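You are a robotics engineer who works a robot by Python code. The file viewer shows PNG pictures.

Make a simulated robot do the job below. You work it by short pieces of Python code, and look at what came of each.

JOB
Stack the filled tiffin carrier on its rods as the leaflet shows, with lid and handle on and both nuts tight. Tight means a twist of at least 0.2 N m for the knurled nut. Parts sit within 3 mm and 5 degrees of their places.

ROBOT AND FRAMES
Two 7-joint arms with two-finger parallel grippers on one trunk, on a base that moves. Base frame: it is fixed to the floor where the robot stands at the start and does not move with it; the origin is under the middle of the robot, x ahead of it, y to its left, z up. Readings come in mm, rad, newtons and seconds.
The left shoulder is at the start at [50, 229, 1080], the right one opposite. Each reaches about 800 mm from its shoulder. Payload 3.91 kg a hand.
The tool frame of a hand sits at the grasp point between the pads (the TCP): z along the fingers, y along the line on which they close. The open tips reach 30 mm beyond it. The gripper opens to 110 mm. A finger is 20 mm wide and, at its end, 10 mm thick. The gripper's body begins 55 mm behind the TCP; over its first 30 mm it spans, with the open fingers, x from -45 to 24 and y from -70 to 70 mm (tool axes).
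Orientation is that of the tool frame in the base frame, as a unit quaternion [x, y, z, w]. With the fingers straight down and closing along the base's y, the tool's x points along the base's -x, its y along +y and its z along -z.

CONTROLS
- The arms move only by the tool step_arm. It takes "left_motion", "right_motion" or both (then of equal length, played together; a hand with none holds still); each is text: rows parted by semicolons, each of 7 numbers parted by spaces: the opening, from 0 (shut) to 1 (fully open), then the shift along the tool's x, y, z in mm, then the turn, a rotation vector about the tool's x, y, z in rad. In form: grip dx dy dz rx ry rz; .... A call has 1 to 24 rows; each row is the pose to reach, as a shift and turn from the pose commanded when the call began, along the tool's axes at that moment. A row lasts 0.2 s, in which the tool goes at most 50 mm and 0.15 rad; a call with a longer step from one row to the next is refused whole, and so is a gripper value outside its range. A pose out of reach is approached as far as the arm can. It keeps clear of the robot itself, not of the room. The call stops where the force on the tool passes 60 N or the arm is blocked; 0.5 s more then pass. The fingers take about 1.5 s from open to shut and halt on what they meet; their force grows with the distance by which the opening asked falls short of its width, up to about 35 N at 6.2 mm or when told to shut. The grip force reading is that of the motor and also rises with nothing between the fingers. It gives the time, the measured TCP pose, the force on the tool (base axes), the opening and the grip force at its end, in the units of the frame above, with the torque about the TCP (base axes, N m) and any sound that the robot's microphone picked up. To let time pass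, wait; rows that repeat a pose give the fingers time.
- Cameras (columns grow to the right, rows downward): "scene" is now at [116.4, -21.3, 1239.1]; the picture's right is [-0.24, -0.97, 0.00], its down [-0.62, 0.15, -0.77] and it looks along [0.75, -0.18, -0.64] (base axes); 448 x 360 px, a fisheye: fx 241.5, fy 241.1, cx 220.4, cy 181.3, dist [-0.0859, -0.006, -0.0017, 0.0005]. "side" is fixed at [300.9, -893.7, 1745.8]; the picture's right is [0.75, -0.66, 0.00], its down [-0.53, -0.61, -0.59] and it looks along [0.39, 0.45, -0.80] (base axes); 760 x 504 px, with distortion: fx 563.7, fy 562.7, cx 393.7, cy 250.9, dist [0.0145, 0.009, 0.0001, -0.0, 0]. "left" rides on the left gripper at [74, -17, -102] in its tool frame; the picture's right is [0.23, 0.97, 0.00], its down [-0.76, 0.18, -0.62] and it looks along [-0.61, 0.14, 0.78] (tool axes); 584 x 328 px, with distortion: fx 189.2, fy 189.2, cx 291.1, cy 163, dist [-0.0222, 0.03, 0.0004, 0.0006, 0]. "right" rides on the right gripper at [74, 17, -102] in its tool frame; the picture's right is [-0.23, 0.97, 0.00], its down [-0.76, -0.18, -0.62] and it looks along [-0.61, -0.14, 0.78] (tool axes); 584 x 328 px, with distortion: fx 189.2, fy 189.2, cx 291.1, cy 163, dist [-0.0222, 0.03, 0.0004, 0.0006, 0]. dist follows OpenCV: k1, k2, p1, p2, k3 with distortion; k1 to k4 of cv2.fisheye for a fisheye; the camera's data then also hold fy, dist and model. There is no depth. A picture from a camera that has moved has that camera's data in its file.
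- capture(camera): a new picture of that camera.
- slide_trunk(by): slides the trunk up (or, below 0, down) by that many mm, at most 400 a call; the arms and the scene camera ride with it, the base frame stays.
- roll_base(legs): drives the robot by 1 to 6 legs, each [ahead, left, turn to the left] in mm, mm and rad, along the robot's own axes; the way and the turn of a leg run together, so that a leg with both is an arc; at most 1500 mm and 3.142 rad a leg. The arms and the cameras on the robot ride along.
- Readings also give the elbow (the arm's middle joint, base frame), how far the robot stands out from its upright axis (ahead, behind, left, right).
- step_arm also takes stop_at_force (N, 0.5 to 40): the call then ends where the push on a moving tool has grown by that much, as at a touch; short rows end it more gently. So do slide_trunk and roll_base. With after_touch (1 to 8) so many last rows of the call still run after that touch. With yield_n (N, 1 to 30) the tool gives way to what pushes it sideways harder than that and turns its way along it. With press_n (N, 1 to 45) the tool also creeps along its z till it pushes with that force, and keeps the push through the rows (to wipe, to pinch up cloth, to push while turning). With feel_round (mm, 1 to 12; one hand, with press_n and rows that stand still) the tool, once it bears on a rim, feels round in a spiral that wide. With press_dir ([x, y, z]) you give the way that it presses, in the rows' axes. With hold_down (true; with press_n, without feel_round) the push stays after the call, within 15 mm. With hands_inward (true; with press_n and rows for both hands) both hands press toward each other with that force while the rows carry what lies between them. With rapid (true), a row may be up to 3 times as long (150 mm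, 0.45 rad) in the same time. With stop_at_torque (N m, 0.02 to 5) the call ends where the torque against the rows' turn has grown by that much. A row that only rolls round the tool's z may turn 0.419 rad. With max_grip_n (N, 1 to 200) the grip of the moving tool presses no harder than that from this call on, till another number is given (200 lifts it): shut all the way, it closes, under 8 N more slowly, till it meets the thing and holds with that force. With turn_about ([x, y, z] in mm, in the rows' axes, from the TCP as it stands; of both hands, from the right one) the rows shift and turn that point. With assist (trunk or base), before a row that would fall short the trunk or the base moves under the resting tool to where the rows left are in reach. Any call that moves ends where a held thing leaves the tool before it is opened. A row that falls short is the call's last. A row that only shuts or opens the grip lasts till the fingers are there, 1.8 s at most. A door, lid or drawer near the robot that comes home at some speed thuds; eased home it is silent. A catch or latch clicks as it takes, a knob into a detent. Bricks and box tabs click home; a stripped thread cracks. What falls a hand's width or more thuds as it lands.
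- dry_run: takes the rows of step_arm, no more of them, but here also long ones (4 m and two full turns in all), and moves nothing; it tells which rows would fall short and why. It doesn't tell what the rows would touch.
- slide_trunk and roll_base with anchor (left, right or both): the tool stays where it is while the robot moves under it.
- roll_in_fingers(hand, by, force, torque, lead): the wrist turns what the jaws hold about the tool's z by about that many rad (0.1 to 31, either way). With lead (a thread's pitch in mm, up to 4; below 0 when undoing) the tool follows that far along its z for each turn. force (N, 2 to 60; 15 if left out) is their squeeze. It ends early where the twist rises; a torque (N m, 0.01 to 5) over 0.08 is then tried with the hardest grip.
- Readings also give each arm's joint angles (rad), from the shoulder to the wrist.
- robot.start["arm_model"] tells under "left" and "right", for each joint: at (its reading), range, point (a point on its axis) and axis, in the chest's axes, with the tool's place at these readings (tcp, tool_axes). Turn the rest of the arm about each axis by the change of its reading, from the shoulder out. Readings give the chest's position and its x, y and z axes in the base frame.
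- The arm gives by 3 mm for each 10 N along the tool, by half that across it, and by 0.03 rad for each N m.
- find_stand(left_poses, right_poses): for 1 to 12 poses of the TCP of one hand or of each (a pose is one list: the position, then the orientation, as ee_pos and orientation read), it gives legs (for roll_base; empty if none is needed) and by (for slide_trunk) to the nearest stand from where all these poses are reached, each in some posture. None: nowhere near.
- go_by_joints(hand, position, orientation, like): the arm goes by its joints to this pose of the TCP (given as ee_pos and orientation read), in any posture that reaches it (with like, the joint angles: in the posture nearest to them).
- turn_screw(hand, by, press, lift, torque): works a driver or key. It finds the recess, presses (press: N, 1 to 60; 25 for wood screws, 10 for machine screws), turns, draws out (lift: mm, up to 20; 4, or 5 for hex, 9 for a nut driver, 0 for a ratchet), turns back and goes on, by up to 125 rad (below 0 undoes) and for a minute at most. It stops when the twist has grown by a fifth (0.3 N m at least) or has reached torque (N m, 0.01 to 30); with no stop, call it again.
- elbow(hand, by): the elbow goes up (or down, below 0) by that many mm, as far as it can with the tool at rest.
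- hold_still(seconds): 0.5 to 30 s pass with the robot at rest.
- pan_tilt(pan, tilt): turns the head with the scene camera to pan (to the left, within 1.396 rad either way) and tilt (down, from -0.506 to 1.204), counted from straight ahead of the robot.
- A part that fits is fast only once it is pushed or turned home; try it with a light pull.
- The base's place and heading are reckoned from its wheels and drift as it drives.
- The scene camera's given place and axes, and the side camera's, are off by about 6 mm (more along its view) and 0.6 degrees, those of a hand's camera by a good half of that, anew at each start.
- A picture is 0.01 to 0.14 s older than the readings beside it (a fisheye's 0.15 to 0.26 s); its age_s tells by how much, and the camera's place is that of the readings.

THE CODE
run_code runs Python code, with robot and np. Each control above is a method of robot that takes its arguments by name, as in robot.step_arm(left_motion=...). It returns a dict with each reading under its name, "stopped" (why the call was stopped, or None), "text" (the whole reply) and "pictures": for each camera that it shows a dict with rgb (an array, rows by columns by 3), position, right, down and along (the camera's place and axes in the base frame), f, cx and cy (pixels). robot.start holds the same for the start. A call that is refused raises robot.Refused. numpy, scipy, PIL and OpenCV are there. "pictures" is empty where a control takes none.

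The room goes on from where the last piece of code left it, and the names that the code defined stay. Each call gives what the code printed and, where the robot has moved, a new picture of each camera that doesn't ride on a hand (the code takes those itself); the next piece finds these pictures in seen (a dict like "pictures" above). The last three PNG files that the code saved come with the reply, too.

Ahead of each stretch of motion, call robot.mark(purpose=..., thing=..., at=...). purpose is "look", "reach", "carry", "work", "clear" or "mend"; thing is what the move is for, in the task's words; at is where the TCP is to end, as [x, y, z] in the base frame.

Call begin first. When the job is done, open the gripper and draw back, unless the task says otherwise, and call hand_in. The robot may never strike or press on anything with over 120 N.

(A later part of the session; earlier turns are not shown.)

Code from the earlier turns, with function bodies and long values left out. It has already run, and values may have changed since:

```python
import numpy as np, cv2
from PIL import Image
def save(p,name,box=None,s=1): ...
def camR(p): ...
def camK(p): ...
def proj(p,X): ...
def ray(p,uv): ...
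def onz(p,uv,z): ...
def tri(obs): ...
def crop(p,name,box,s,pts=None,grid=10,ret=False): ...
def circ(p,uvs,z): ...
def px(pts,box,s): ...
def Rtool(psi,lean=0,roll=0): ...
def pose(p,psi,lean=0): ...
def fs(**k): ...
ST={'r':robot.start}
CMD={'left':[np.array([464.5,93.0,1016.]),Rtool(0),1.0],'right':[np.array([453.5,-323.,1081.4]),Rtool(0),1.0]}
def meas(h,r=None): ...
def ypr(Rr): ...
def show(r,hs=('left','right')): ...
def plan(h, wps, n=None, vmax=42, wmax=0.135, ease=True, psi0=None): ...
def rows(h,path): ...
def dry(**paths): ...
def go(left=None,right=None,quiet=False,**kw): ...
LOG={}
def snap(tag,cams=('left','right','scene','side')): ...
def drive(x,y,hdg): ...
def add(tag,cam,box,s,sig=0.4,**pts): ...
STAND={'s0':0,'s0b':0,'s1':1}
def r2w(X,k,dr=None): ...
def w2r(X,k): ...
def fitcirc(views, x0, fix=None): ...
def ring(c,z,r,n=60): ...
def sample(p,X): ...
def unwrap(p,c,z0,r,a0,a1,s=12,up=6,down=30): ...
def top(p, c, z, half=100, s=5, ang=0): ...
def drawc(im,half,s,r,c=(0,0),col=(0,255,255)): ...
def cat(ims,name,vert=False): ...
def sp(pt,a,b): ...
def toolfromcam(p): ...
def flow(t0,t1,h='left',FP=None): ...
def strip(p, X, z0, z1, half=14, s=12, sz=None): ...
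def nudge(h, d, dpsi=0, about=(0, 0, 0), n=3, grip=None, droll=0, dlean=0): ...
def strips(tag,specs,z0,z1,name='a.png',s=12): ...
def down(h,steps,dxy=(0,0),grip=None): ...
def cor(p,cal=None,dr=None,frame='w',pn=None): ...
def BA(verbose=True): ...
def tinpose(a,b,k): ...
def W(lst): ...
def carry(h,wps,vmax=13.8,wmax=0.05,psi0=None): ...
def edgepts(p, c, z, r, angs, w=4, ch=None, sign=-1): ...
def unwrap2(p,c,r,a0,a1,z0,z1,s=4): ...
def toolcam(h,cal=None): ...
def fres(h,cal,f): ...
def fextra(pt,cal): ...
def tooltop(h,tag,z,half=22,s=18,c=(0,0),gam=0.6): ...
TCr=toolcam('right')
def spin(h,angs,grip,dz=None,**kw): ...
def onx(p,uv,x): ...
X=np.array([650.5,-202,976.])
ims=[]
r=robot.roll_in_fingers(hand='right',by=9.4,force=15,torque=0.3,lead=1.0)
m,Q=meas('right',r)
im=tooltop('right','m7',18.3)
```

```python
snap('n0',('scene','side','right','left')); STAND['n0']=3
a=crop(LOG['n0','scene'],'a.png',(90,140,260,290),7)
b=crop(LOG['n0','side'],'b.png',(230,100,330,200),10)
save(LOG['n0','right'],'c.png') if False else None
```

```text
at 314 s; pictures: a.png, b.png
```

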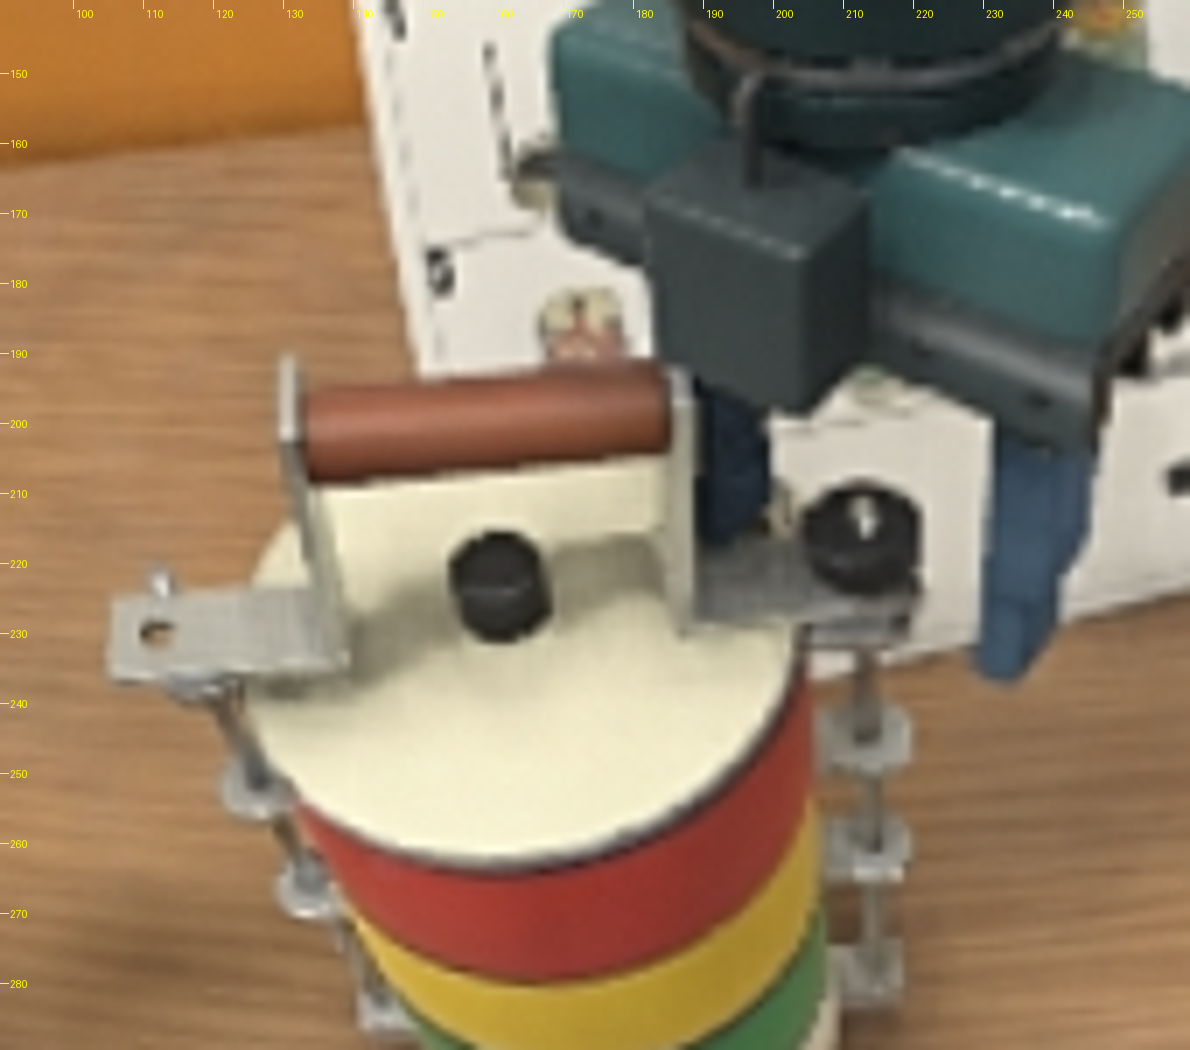

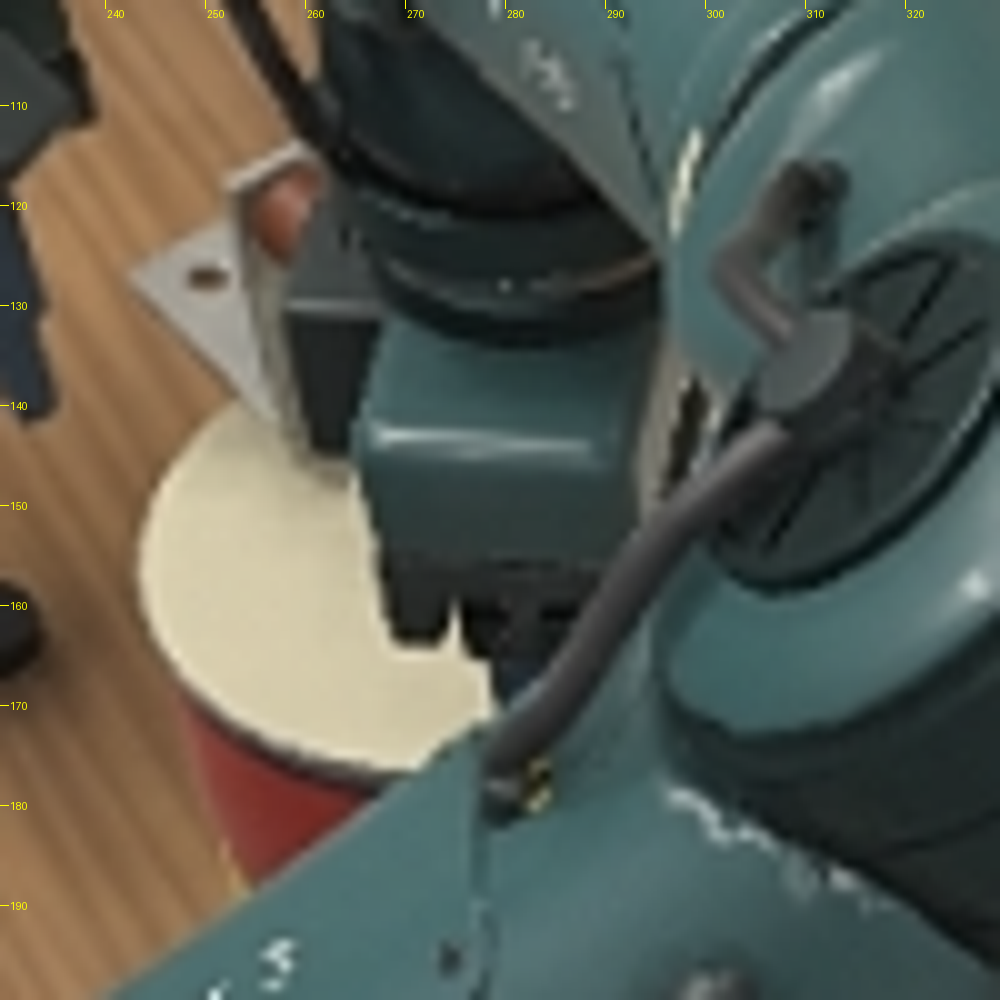

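```python
print([k for k in LOG if k[0][0] in 'lmn'])
ims=[crop(LOG[t,'scene'],None,(95,180,235,290),7,ret=True) for t in ('m6','n0')]
W=ims[0].width;H=ims[0].height
im=Image.new('RGB',(W,2*H));im.paste(ims[0],(0,0));im.paste(ims[1],(0,H));im.save('a.png')
save(LOG['n0','right'],'b.png',s=2.2)
save(LOG['n0','left'],'c.png',s=2.2)
```

```text
[('l0', 'left'), ('l0', 'right'), ('l0', 'scene'), ('l0', 'side'), ('l1', 'right'), ('l2', 'left'), ('l2', 'right'), ('l2', 'scene'), ('l2', 'side'), ('l3', 'left'), ('l3', 'right'), ('l3', 'scene'), ('l3', 'side'), ('n0', 'left'), ('n0', 'right'), ('n0', 'scene'), ('n0', 'side'), ('n1', 'left'), ('n1', 'right'), ('n1', 'scene'), ('n1', 'side'), ('n2', 'left'), ('n2', 'right'), ('n2', 'scene'), ('n2', 'side'), ('n3', 'right'), ('m0', 'left'), ('m0', 'right'), ('m0', 'scene'), ('m0', 'side'), ('m1', 'left'), ('m1', 'right'), ('m1', 'scene'), ('m1', 'side'), ('m2', 'left'), ('m2', 'right'), ('m2', 'scene'), ('m2', 'side'), ('m3', 'left'), ('m3', 'right'), ('m3', 'scene'), ('m3', 'side'), ('m4', 'left'), ('m4', 'right'), ('m4', 'scene'), ('m4', 'side'), ('m5', 'left'), ('m5', 'right'), ('m5', 'scene'), ('m5', 'side'), ('m6', 'left'), ('m6', 'right'), ('m6', 'scene'), ('m6', 'side'), ('m7', 'left'), ('m7', 'right'), ('m7', 'scene'), ('m7', 'side')]
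at 314 s; pictures: a.png, b.png, c.png
```

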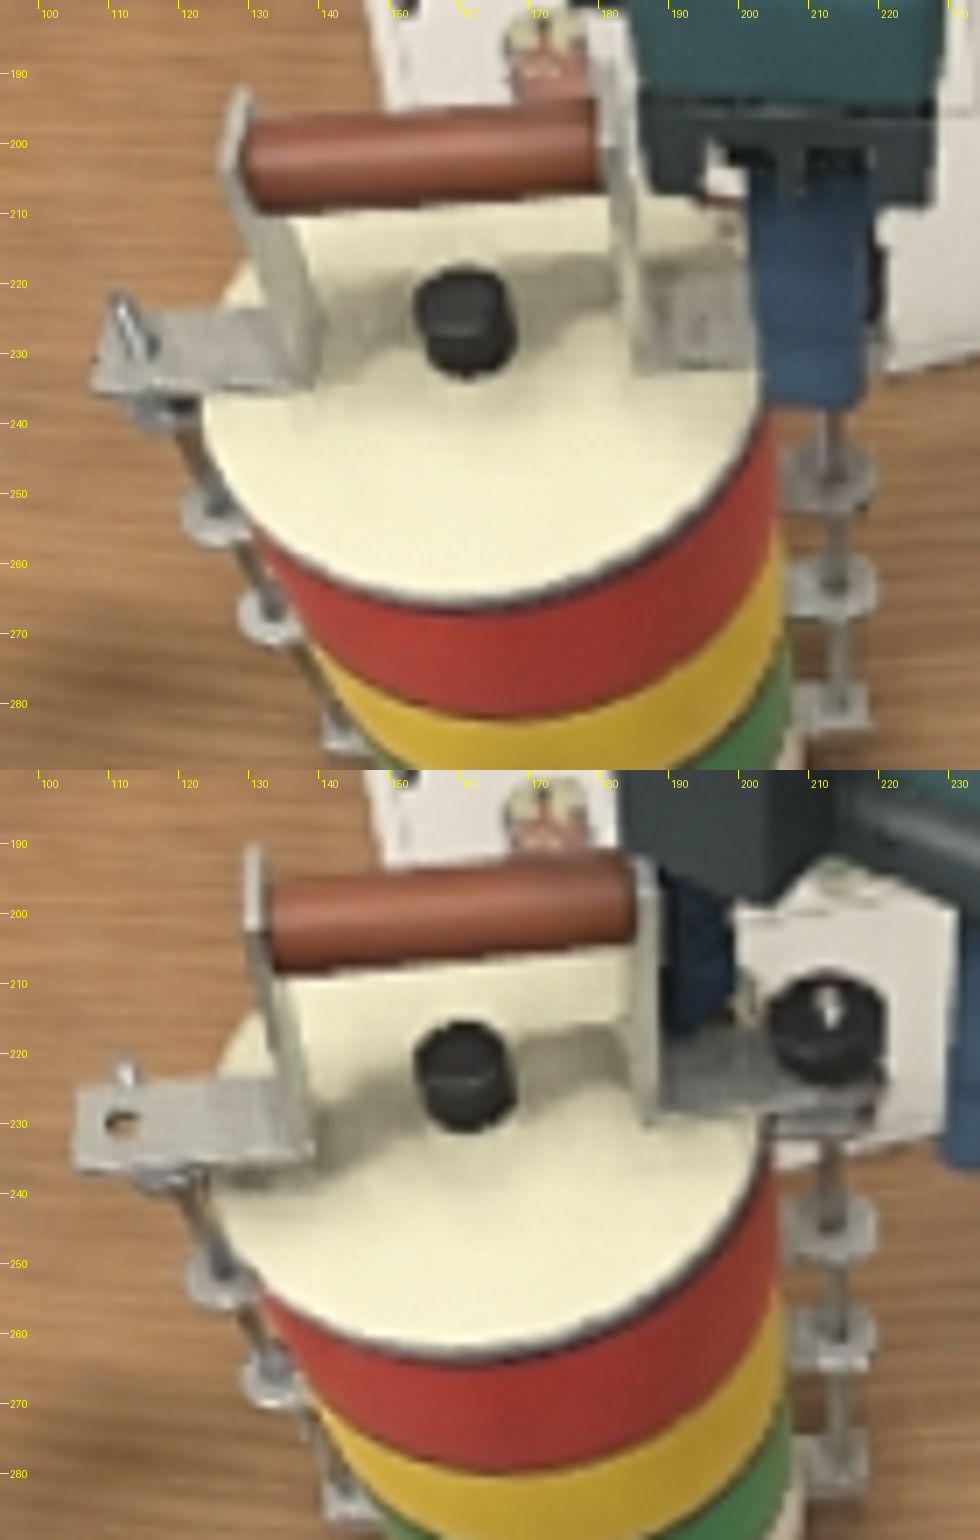

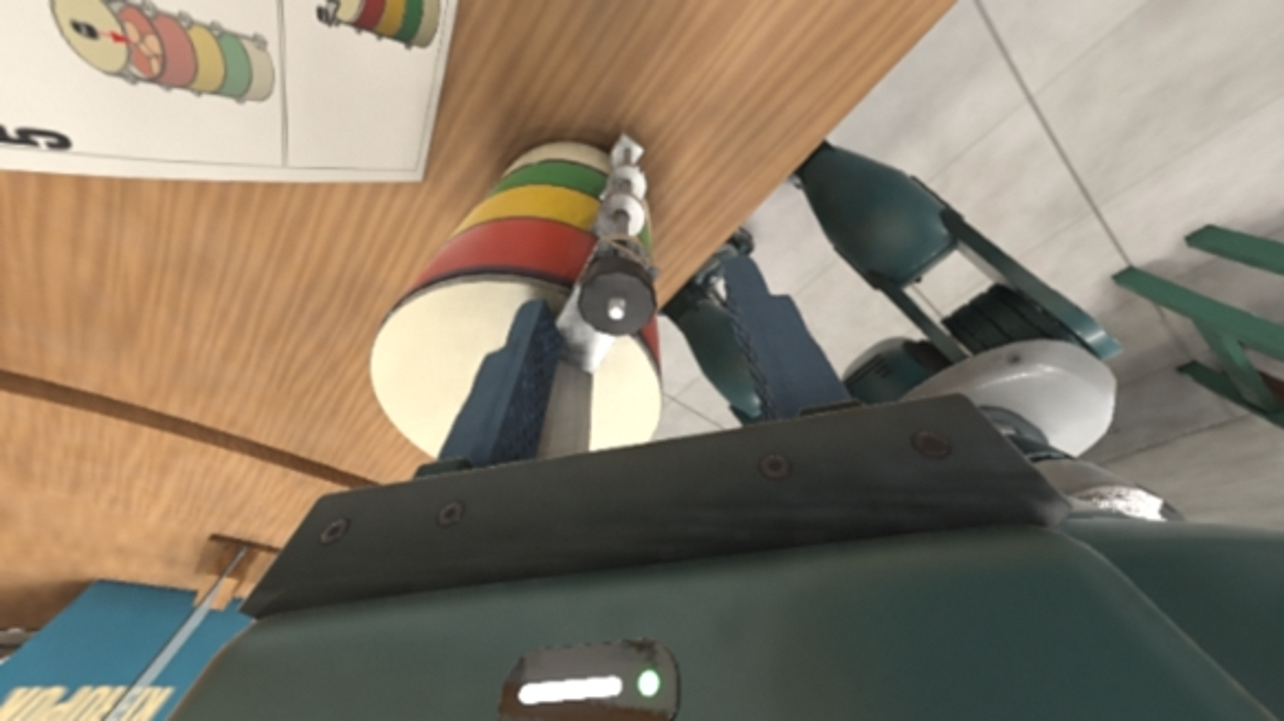

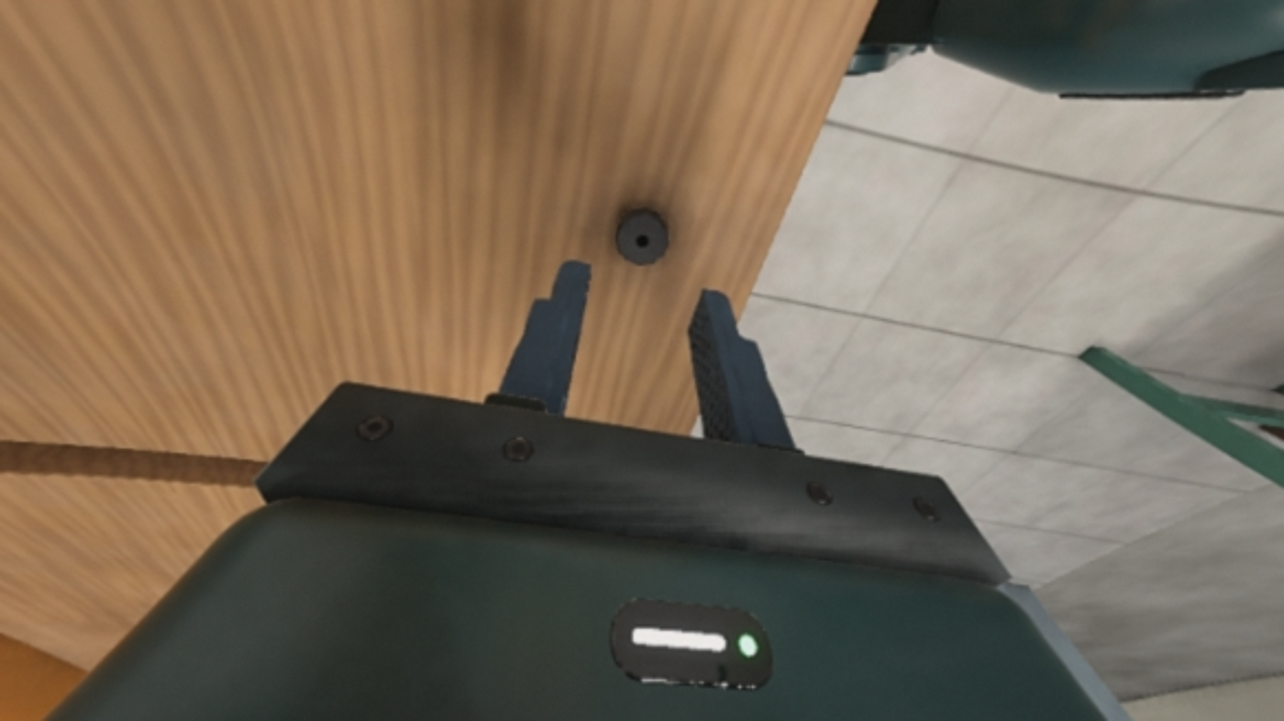

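```python
for c in ('scene','side','right','left'):
    p=dict(LOG['n0',c]);p['tag']='z0';LOG['z0',c]=p
STAND['z0']=3
S,D,Rr=[cor(LOG['z0',c],frame=3) for c in('scene','side','right')]
print('left hole',tri([(S,(112,230)),(D,(250,127.3))]))
print('left rod tip on z=976.3',onz(S,(112.3,221.3),976.3), 'before',onz(cor(LOG['m6','scene'],frame=3),(111.5,221.8),976.3))
crop(LOG['z0','right'],'a.png',(235,55,345,200),8)
crop(LOG['z0','scene'],'b.png',(175,185,245,255),14)
crop(LOG['z0','scene'],'c.png',(100,185,160,260),14)
show(robot.hold_still(seconds=0.5)) if False else None
print(ST['r']['text'])
```

```text
left hole (array([654.5, -45.8, 973.1]), [[-0.1, -0.1], [-0.0, 0.1]])
left rod tip on z=976.3 [[669.45771893 -46.58405659 976.3       ]] before [[668.40688113 -45.08579654 976.3       ]]
t: 313.7
left_ee_pos: [649.5, 125.9, 844.9]
left_orientation: [-0.658, 0.753, -0.003, 0.0]
left_contact_force: [0.1, 0.1, -0.2]
left_mean force: [-0.13, -0.08, 0.35]
left_wrist_torque: [-0.02, 0.0, 0.03]
left_gripper_width: 39.7
left_gripper_force: 0.1
left_joint angles: [1.611, 1.187, -1.796, 2.248, -1.677, 1.41, -0.632]
left_elbow: [490.8, 376.8, 1082.4]
right_ee_pos: [649.7, -204.7, 992.5]
right_orientation: [0.924, -0.383, -0.007, -0.008]
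right_contact_force: [1.5, -1.6, -0.4]
right_mean force: [0.45, -2.55, 0.33]
right_wrist_torque: [0.08, 0.05, -0.08]
right_gripper_width: 61.7
right_gripper_force: 0.0
right_joint angles: [2.288, 0.473, -1.991, 2.051, -1.002, 1.248, 2.129]
right_elbow: [567.2, -488.3, 1261.5]
trunk travel left (down, up): [-302.0, 201.0]
robot x, y, heading: [301.3, -128.5, -0.008]
stands out: [410.0, 295.0, 573.0, 420.0]
chest position: [303.0, -129.5, 1082.9]
chest axes: [[1.0, -0.0071, -0.0003], [0.0071, 1.0, 0.0002], [0.0002, -0.0002, 1.0]]
head pan, tilt: [-0.241, 0.696]
fingers rolled: 8.709
strokes: 8
stopped: the twist at the wrist rose to the torque asked for
at 314 s; pictures: a.png, b.png, c.png
```

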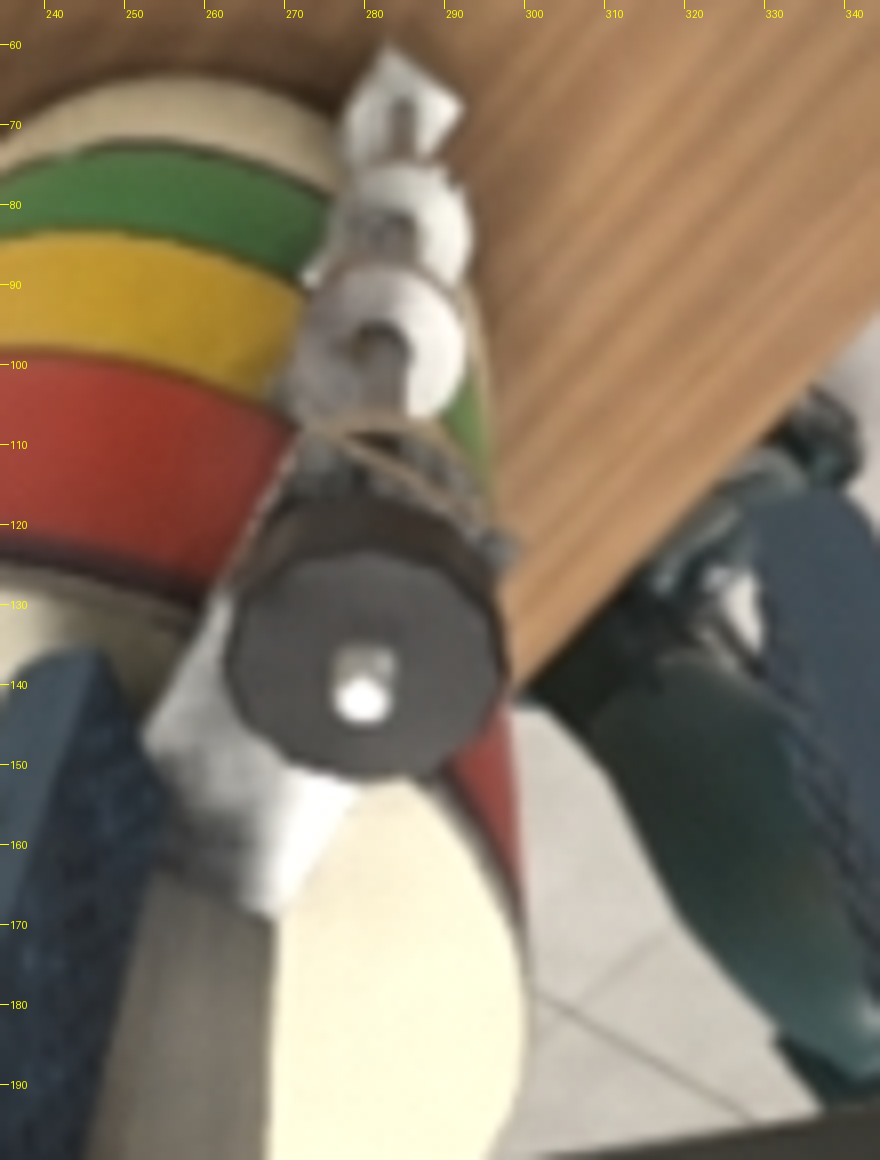

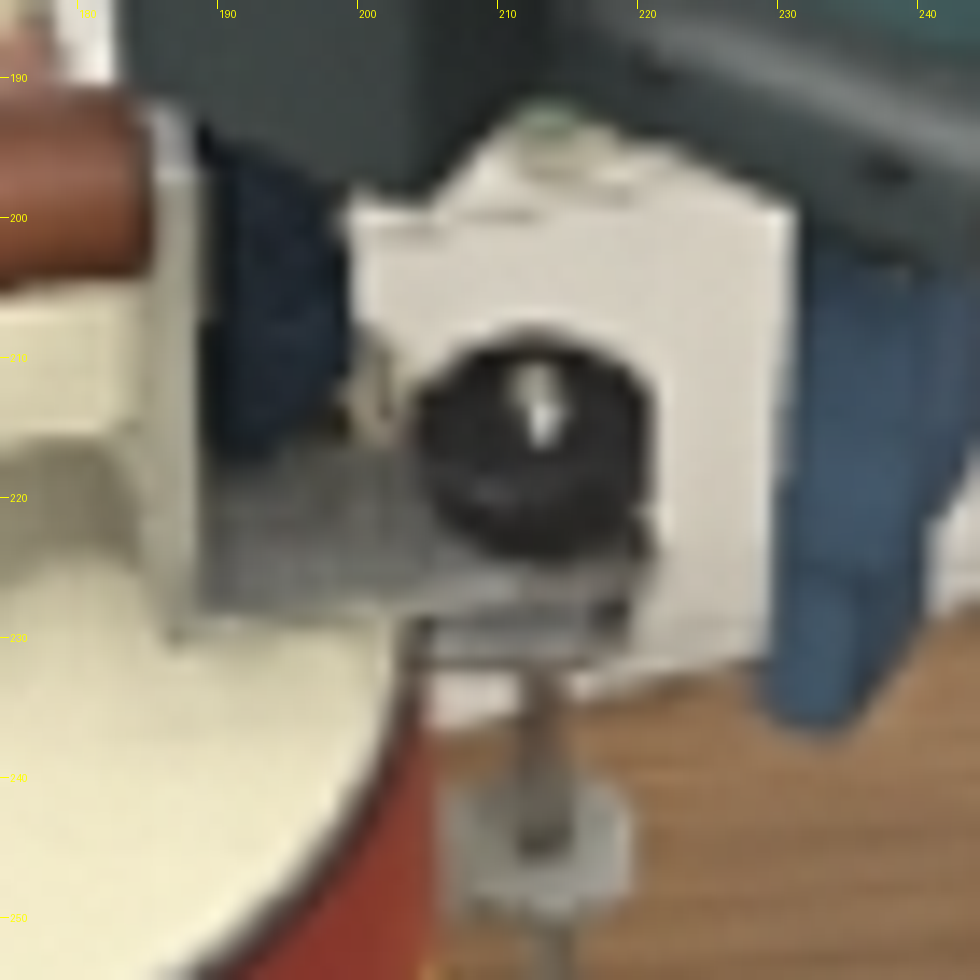

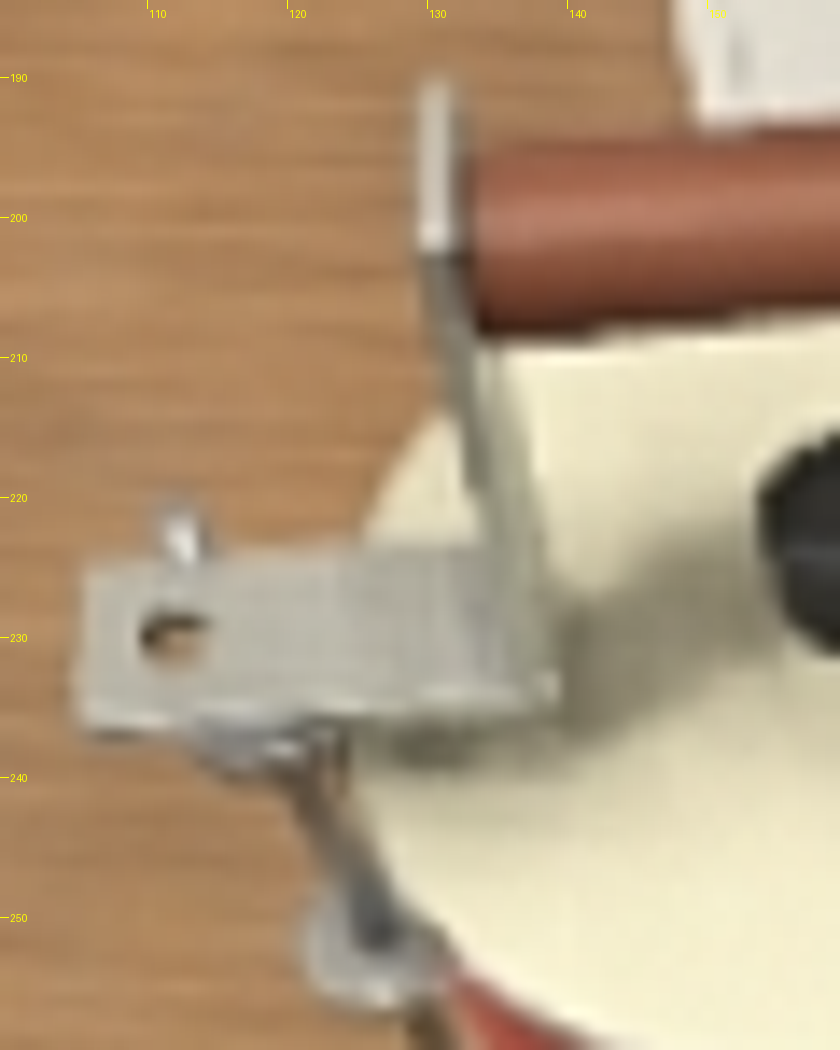

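```python
cat([tooltop('right','z0',16.2),tooltop('right','z0',21)],'a.png')
print(CMD['right'][0],ypr(CMD['right'][1]),CMD['right'][2])
print('tip',tri([(S,(212.5,211)),(Rr,(279.5,142))]))
print('nut top',tri([(S,(212.5,214.5)),(Rr,(280,137.5))]))
print(onz(S,(212.5,211),976.3),onz(Rr,(279.5,142),976.3))
print(onz(TCr,(279.5,142),16.2),onz(TCr,(280,137.5),21),onz(TCr,(280,137.5),20))
for t in ('m2','m3','m4','m5','m6','m7'):
    r=LOG[t,'right']['r'];print(t,r['right_ee_pos'],ypr(meas('right',r)[1]),r['right_gripper_width'],r['right_joint angles'][-1],r.get('fingers rolled'))
strips('z0',(((653,-203),('scene','right')),((669.5,-46.5),('scene',))),930,990,name='b.png',s=12)
```

```text
[ 649.7 -204.7  992.5] [134.97  -1.09   0.54] 0.5609090909090909
tip (array([ 657.8, -204.7,  977.9]), [[-0.1, -0.1], [0.3, -0.2]])
nut top (array([ 657.3, -204.3,  970.8]), [[-0.2, -0.1], [0.4, -0.3]])
[[ 659.04360169 -205.13748468  976.3       ]] [[ 657.39378063 -203.51941626  976.3       ]]
[[ 5.61333034 -6.13911535 16.2       ]] [[ 6.44757921 -5.7234885  21.        ]] [[ 7.01190873 -5.53522235 20.        ]]
m2 [648.8, -201.6, 1007.6] [24.96 -0.04  0.36] 25.8 -2.047 None
m3 [651.0, -202.1, 994.0] [71.77  0.    0.  ] 25.8 3.03 None
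m4 [650.7, -201.6, 994.4] [-107.57    0.05   -0.32] 34.9 0.182 None
m5 [650.8, -202.3, 993.4] [72.02  0.03 -0.16] 41.5 3.007 6.283
m6 [650.8, -201.5, 992.3] [71.77 -0.5  -0.49] 41.5 3.009 15.708
m7 [649.7, -204.7, 992.5] [134.97  -1.09   0.54] 61.7 2.129 8.709
scene [-0.2  -0.98]
right [0.88 0.48]
scene [ 0.38 -0.92]
at 314 s; pictures: a.png, b.png
```

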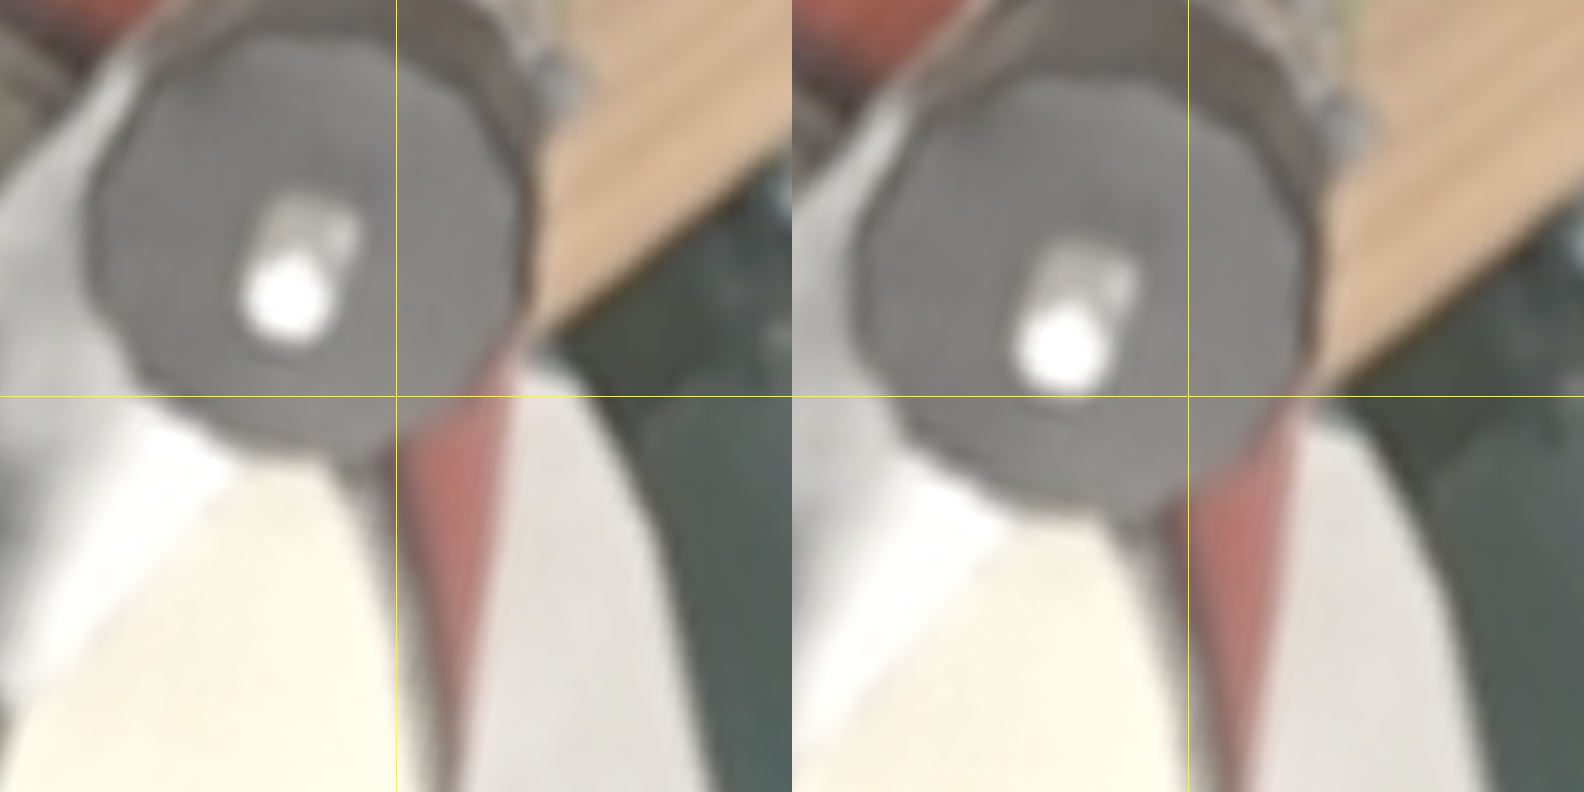

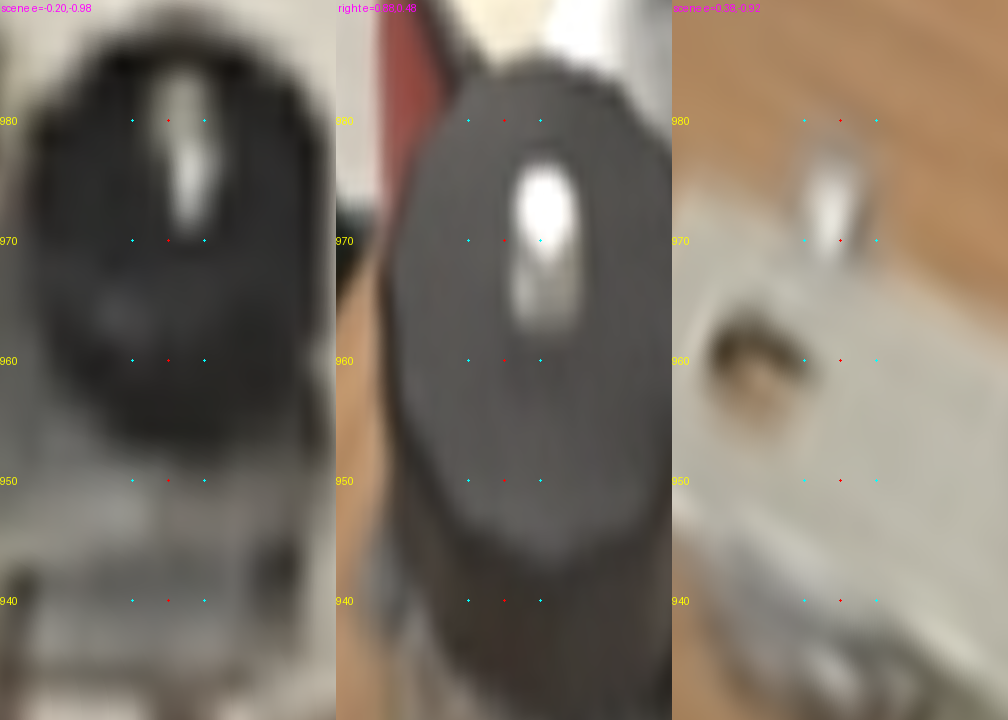

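```python
print('post top',onz(S,[(186.6,192.8),(186.8,197)],1027), 'left post top',onz(S,[(130.6,190.5),(130.5,202)],1035))
p,Q,g=CMD['right']
nutR=p+Q.apply([5.7,-6.0,19]);print(nutR)
tgt=np.array([nutR[0],nutR[1],993.5])
robot.mark(purpose='mend',thing='right knurled nut',at=tgt.tolist())
path=plan('right',[(tgt,131,0,0,0.31)],n=5)
path=[(a,b,0.31) for a,b,c in path]
r=go(right=path,stop_at_force=8)
snap('z1');STAND['z1']=3
cat([tooltop('right','z1',17.2),tooltop('right','z1',22.5)],'a.png')
crop(LOG['z1','scene'],'b.png',(95,180,245,290),7)
```

```text
post top [[ 652.03618324 -169.14238593 1027.        ]
 [ 643.84217296 -168.22164484 1027.        ]] left post top [[ 665.12041534  -93.32633097 1035.        ]
 [ 642.02094281  -94.00935377 1035.        ]]
[ 657.84379828 -204.10886608  973.45218883]
t 315.2 stopped None base [301.3, -128.5, -0.008] chest [302.8, -129.3, 1082.9]
right [ 655.8 -203.6  993. ] psi/lean/roll [131.48   0.27   0.25] cmd-meas [ 2.  -0.5  0.5] [ 0.04  0.36 -0.48] F [0.0, -0.3, 0.0] T [0.03, 0.04, 0.01] w 34.0 0.1 elb [570.0, -477.2, 1267.0] q [2.297, 0.449, -2.005, 2.025, -1.005, 1.255, 2.18]
  > right joints allow a turn about the tool's z of: [1.396, -5.411]
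at 315 s; pictures: scene, side, a.png, b.png
```

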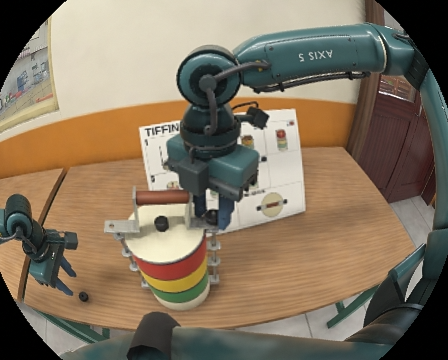

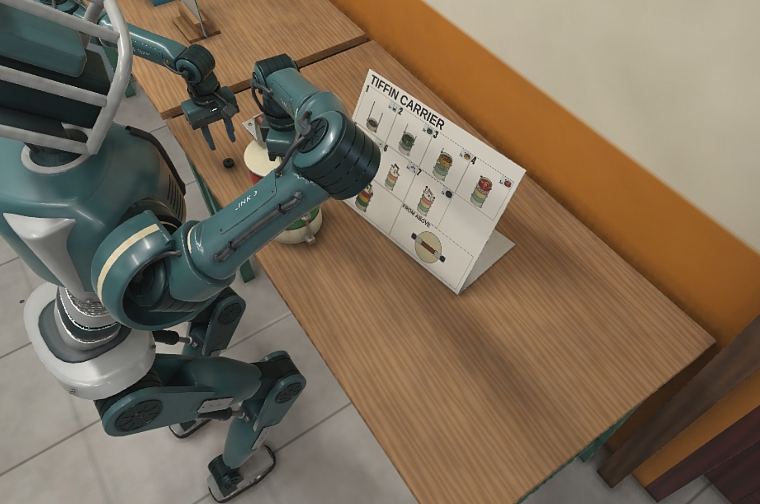

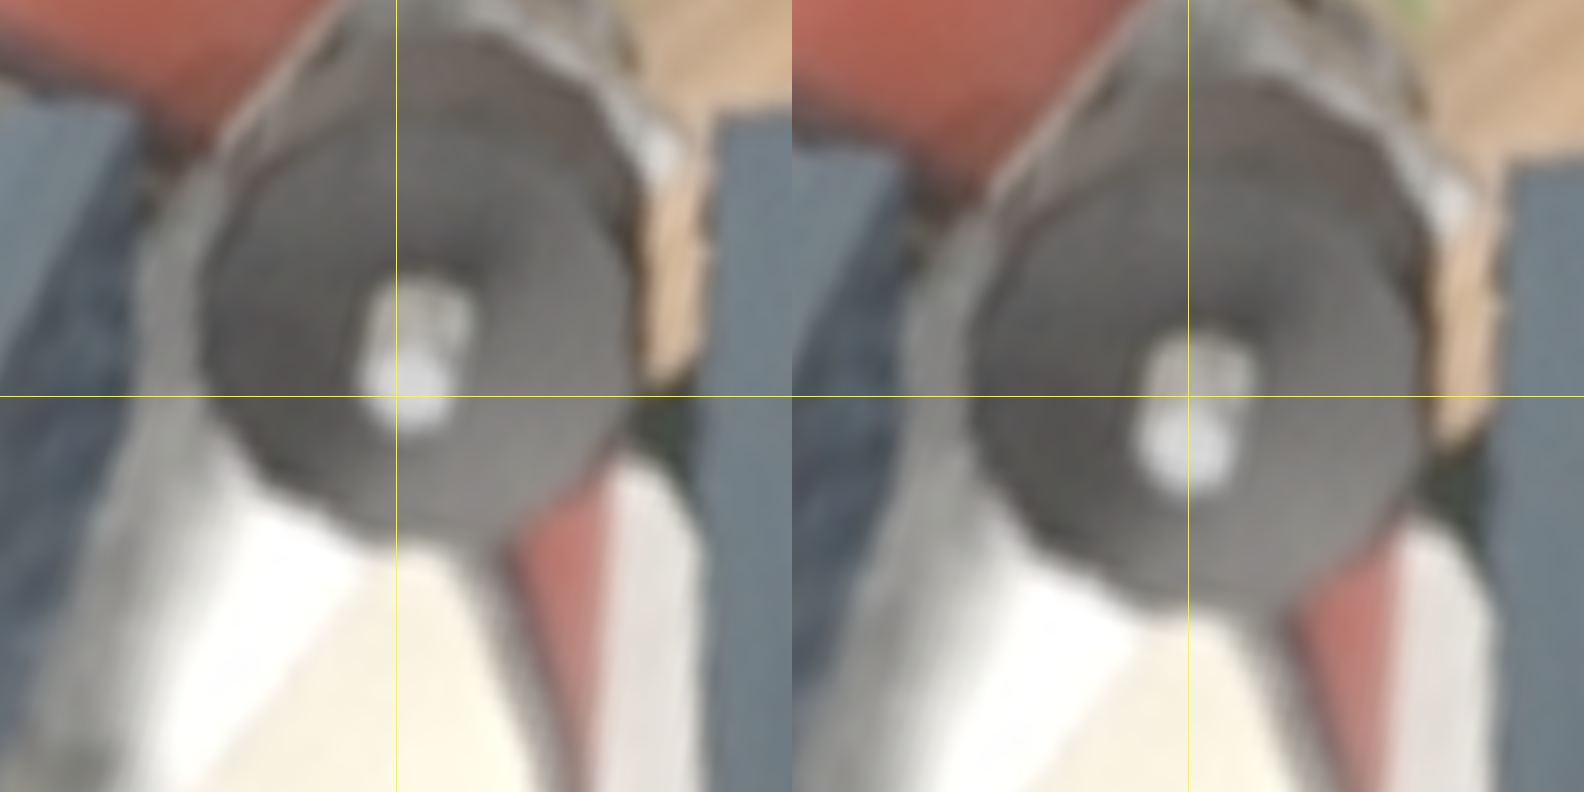

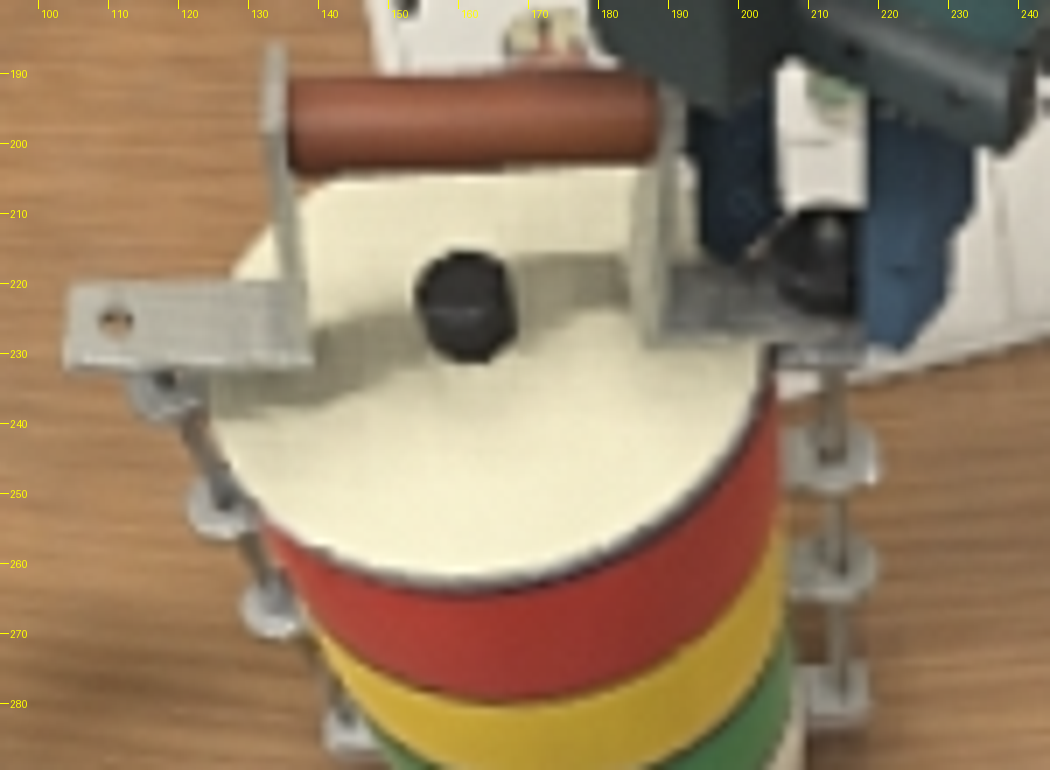

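```python
S,D,Rr=[cor(LOG['z1',c],frame=3) for c in('scene','side','right')]
crop(LOG['z1','side'],'a.png',(235,100,285,150),18)
crop(LOG['z1','scene'],'b.png',(98,178,150,245),15)
crop(LOG['z1','scene'],'c.png',(175,178,240,245),15)
```

```text
at 315 s; pictures: a.png, b.png, c.png
```

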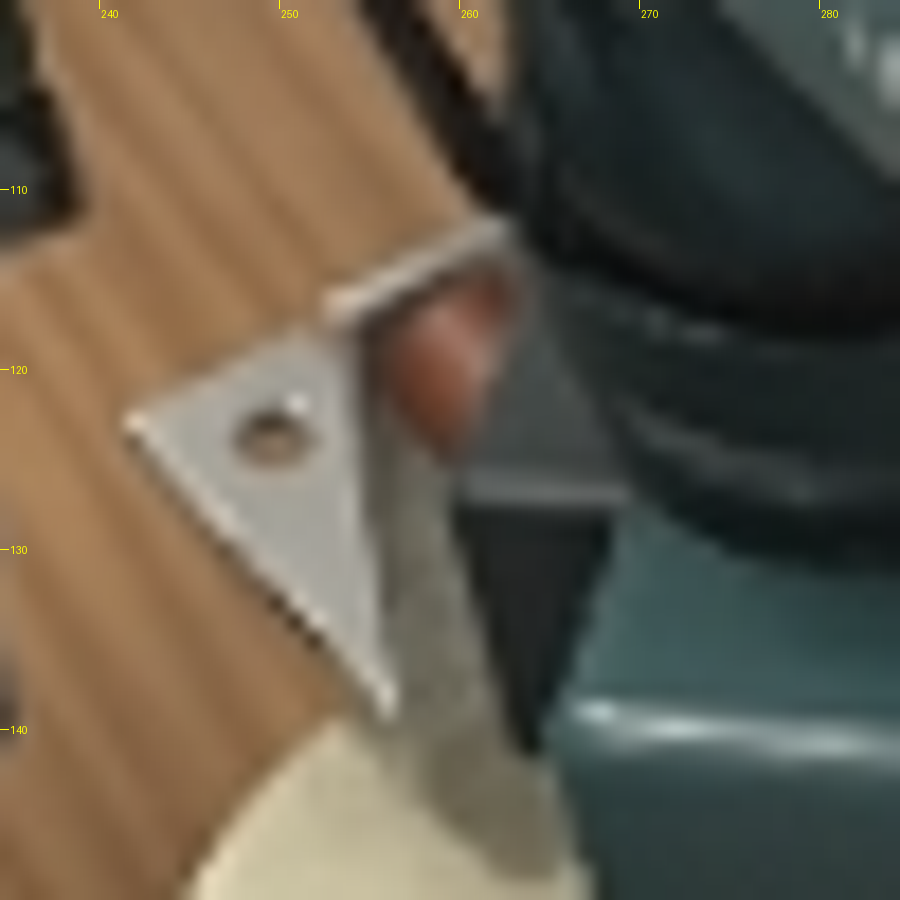

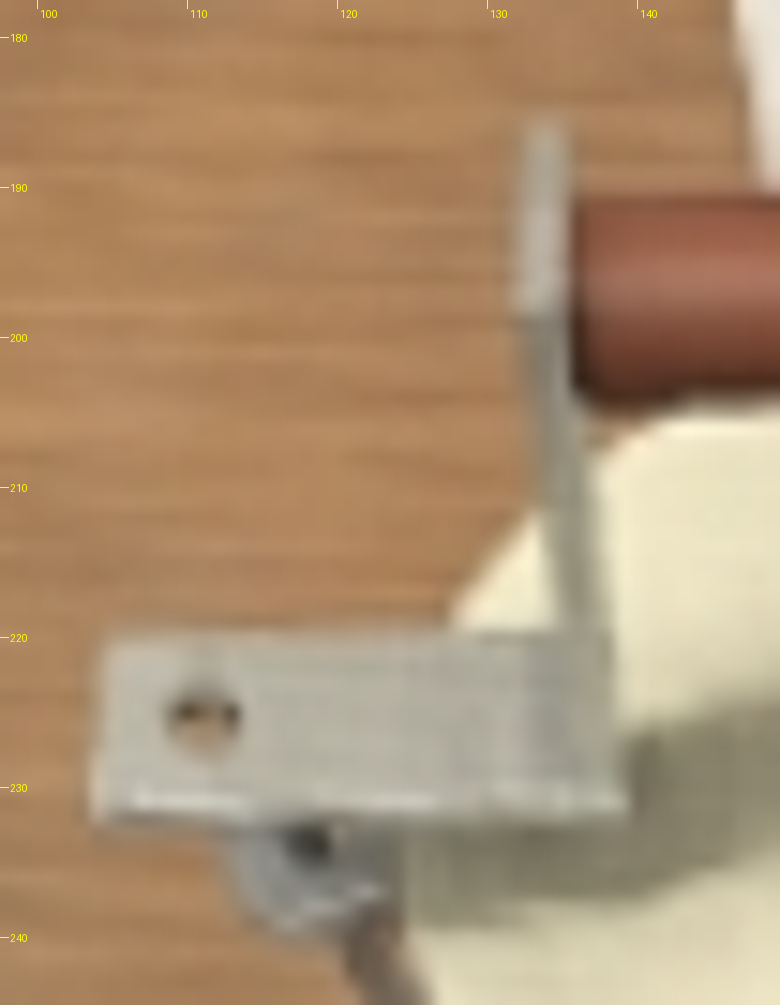

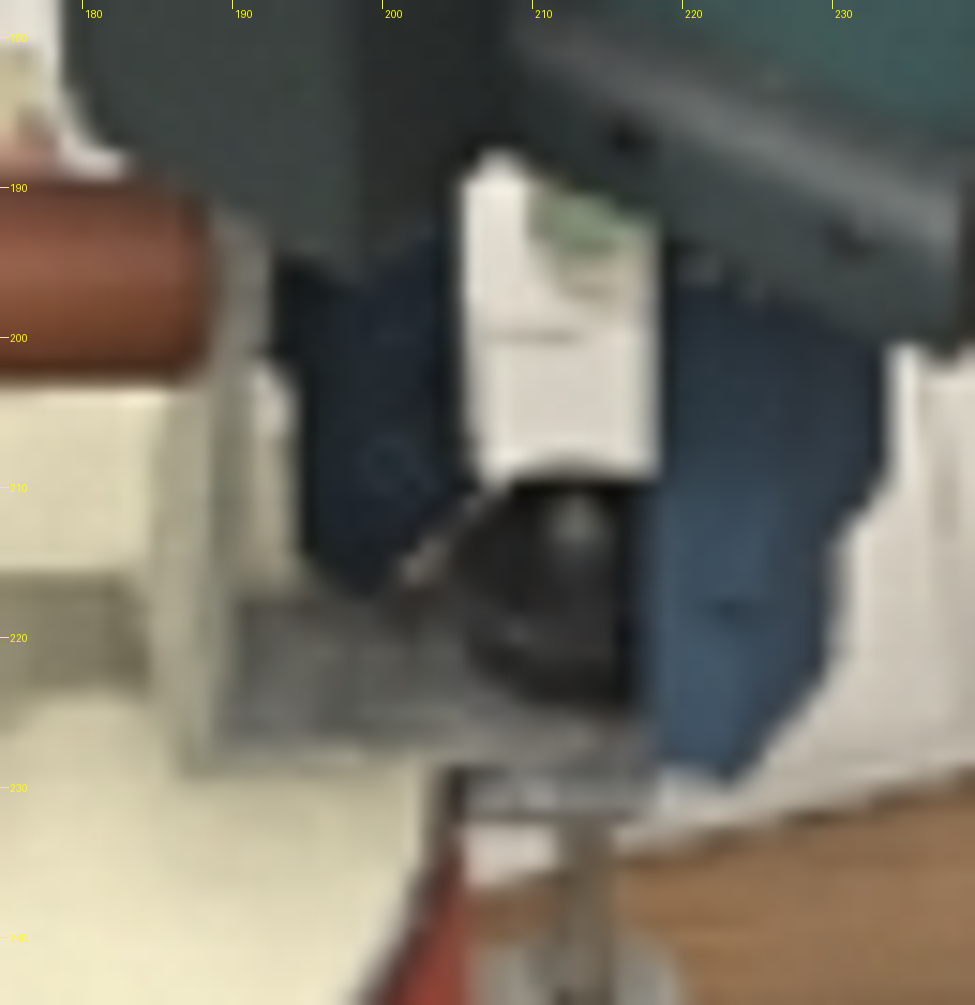

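```python
print('left hole',tri([(S,(111.1,225.4)),(D,(249.6,123.8))]))
print('front-left corner',tri([(S,(103.8,231.3)),(D,(241.3,122.8))]))
print('left post top front',tri([(S,(133.2,198.3)),(D,(253,116.3))]),'back',tri([(S,(134,185.5)),(D,(262.5,112))]))
print('left foot inner front corner',tri([(S,(138.8,231)),(D,(256.2,138.5))]))
print('right post top',onz(S,[(190.7,190),(190.5,196)],1028))
print('right tip',onz(S,(212.7,212),976.3),onz(cor(LOG['z0','scene'],frame=3),(212.5,211),976.3))
for t in('m1','m6','z0'):
    print(t,proj(cor(LOG[t,'scene'],frame=3),[(669.1,-43.8,976.3),(647.3,-202.5,976.3)]).round(1))
cat([crop(LOG[t,'scene'],None,(102,214,130,258),18,ret=True) for t in('m1','m6','z0')],'a.png')
cat([crop(LOG[t,'side'],None,(240,112,268,146),18,ret=True) for t in('m1','m6','z0')],'b.png')
```

```text
left hole (array([654.8, -47.5, 983. ]), [[-0.1, -0.2], [-0.0, 0.1]])
front-left corner (array([642.8, -36.6, 985.2]), [[-0.1, -0.2], [-0.0, 0.2]])
left post top front (array([ 643.5,  -98.3, 1040.2]), [[-0.4, -0.6], [-0.0, 0.5]]) back (array([ 663.9, -100.3, 1042.6]), [[0.3, 0.4], [0.0, -0.4]])
left foot inner front corner (array([641.1, -91. , 980.2]), [[-0.6, -1.1], [-0.2, 0.9]])
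right post top [[ 655.00539896 -175.1225011  1028.        ]
 [ 643.34403874 -173.02445959 1028.        ]]
right tip [[ 656.75627057 -204.84771804  976.3       ]] [[ 659.04360169 -205.13748468  976.3       ]]
m1 [[110.9 221.8]
 [212.6 217. ]]
m6 [[110.8 221.6]
 [212.6 216.8]]
z0 [[110.7 221.7]
 [212.5 216.9]]
at 315 s; pictures: a.png, b.png
```

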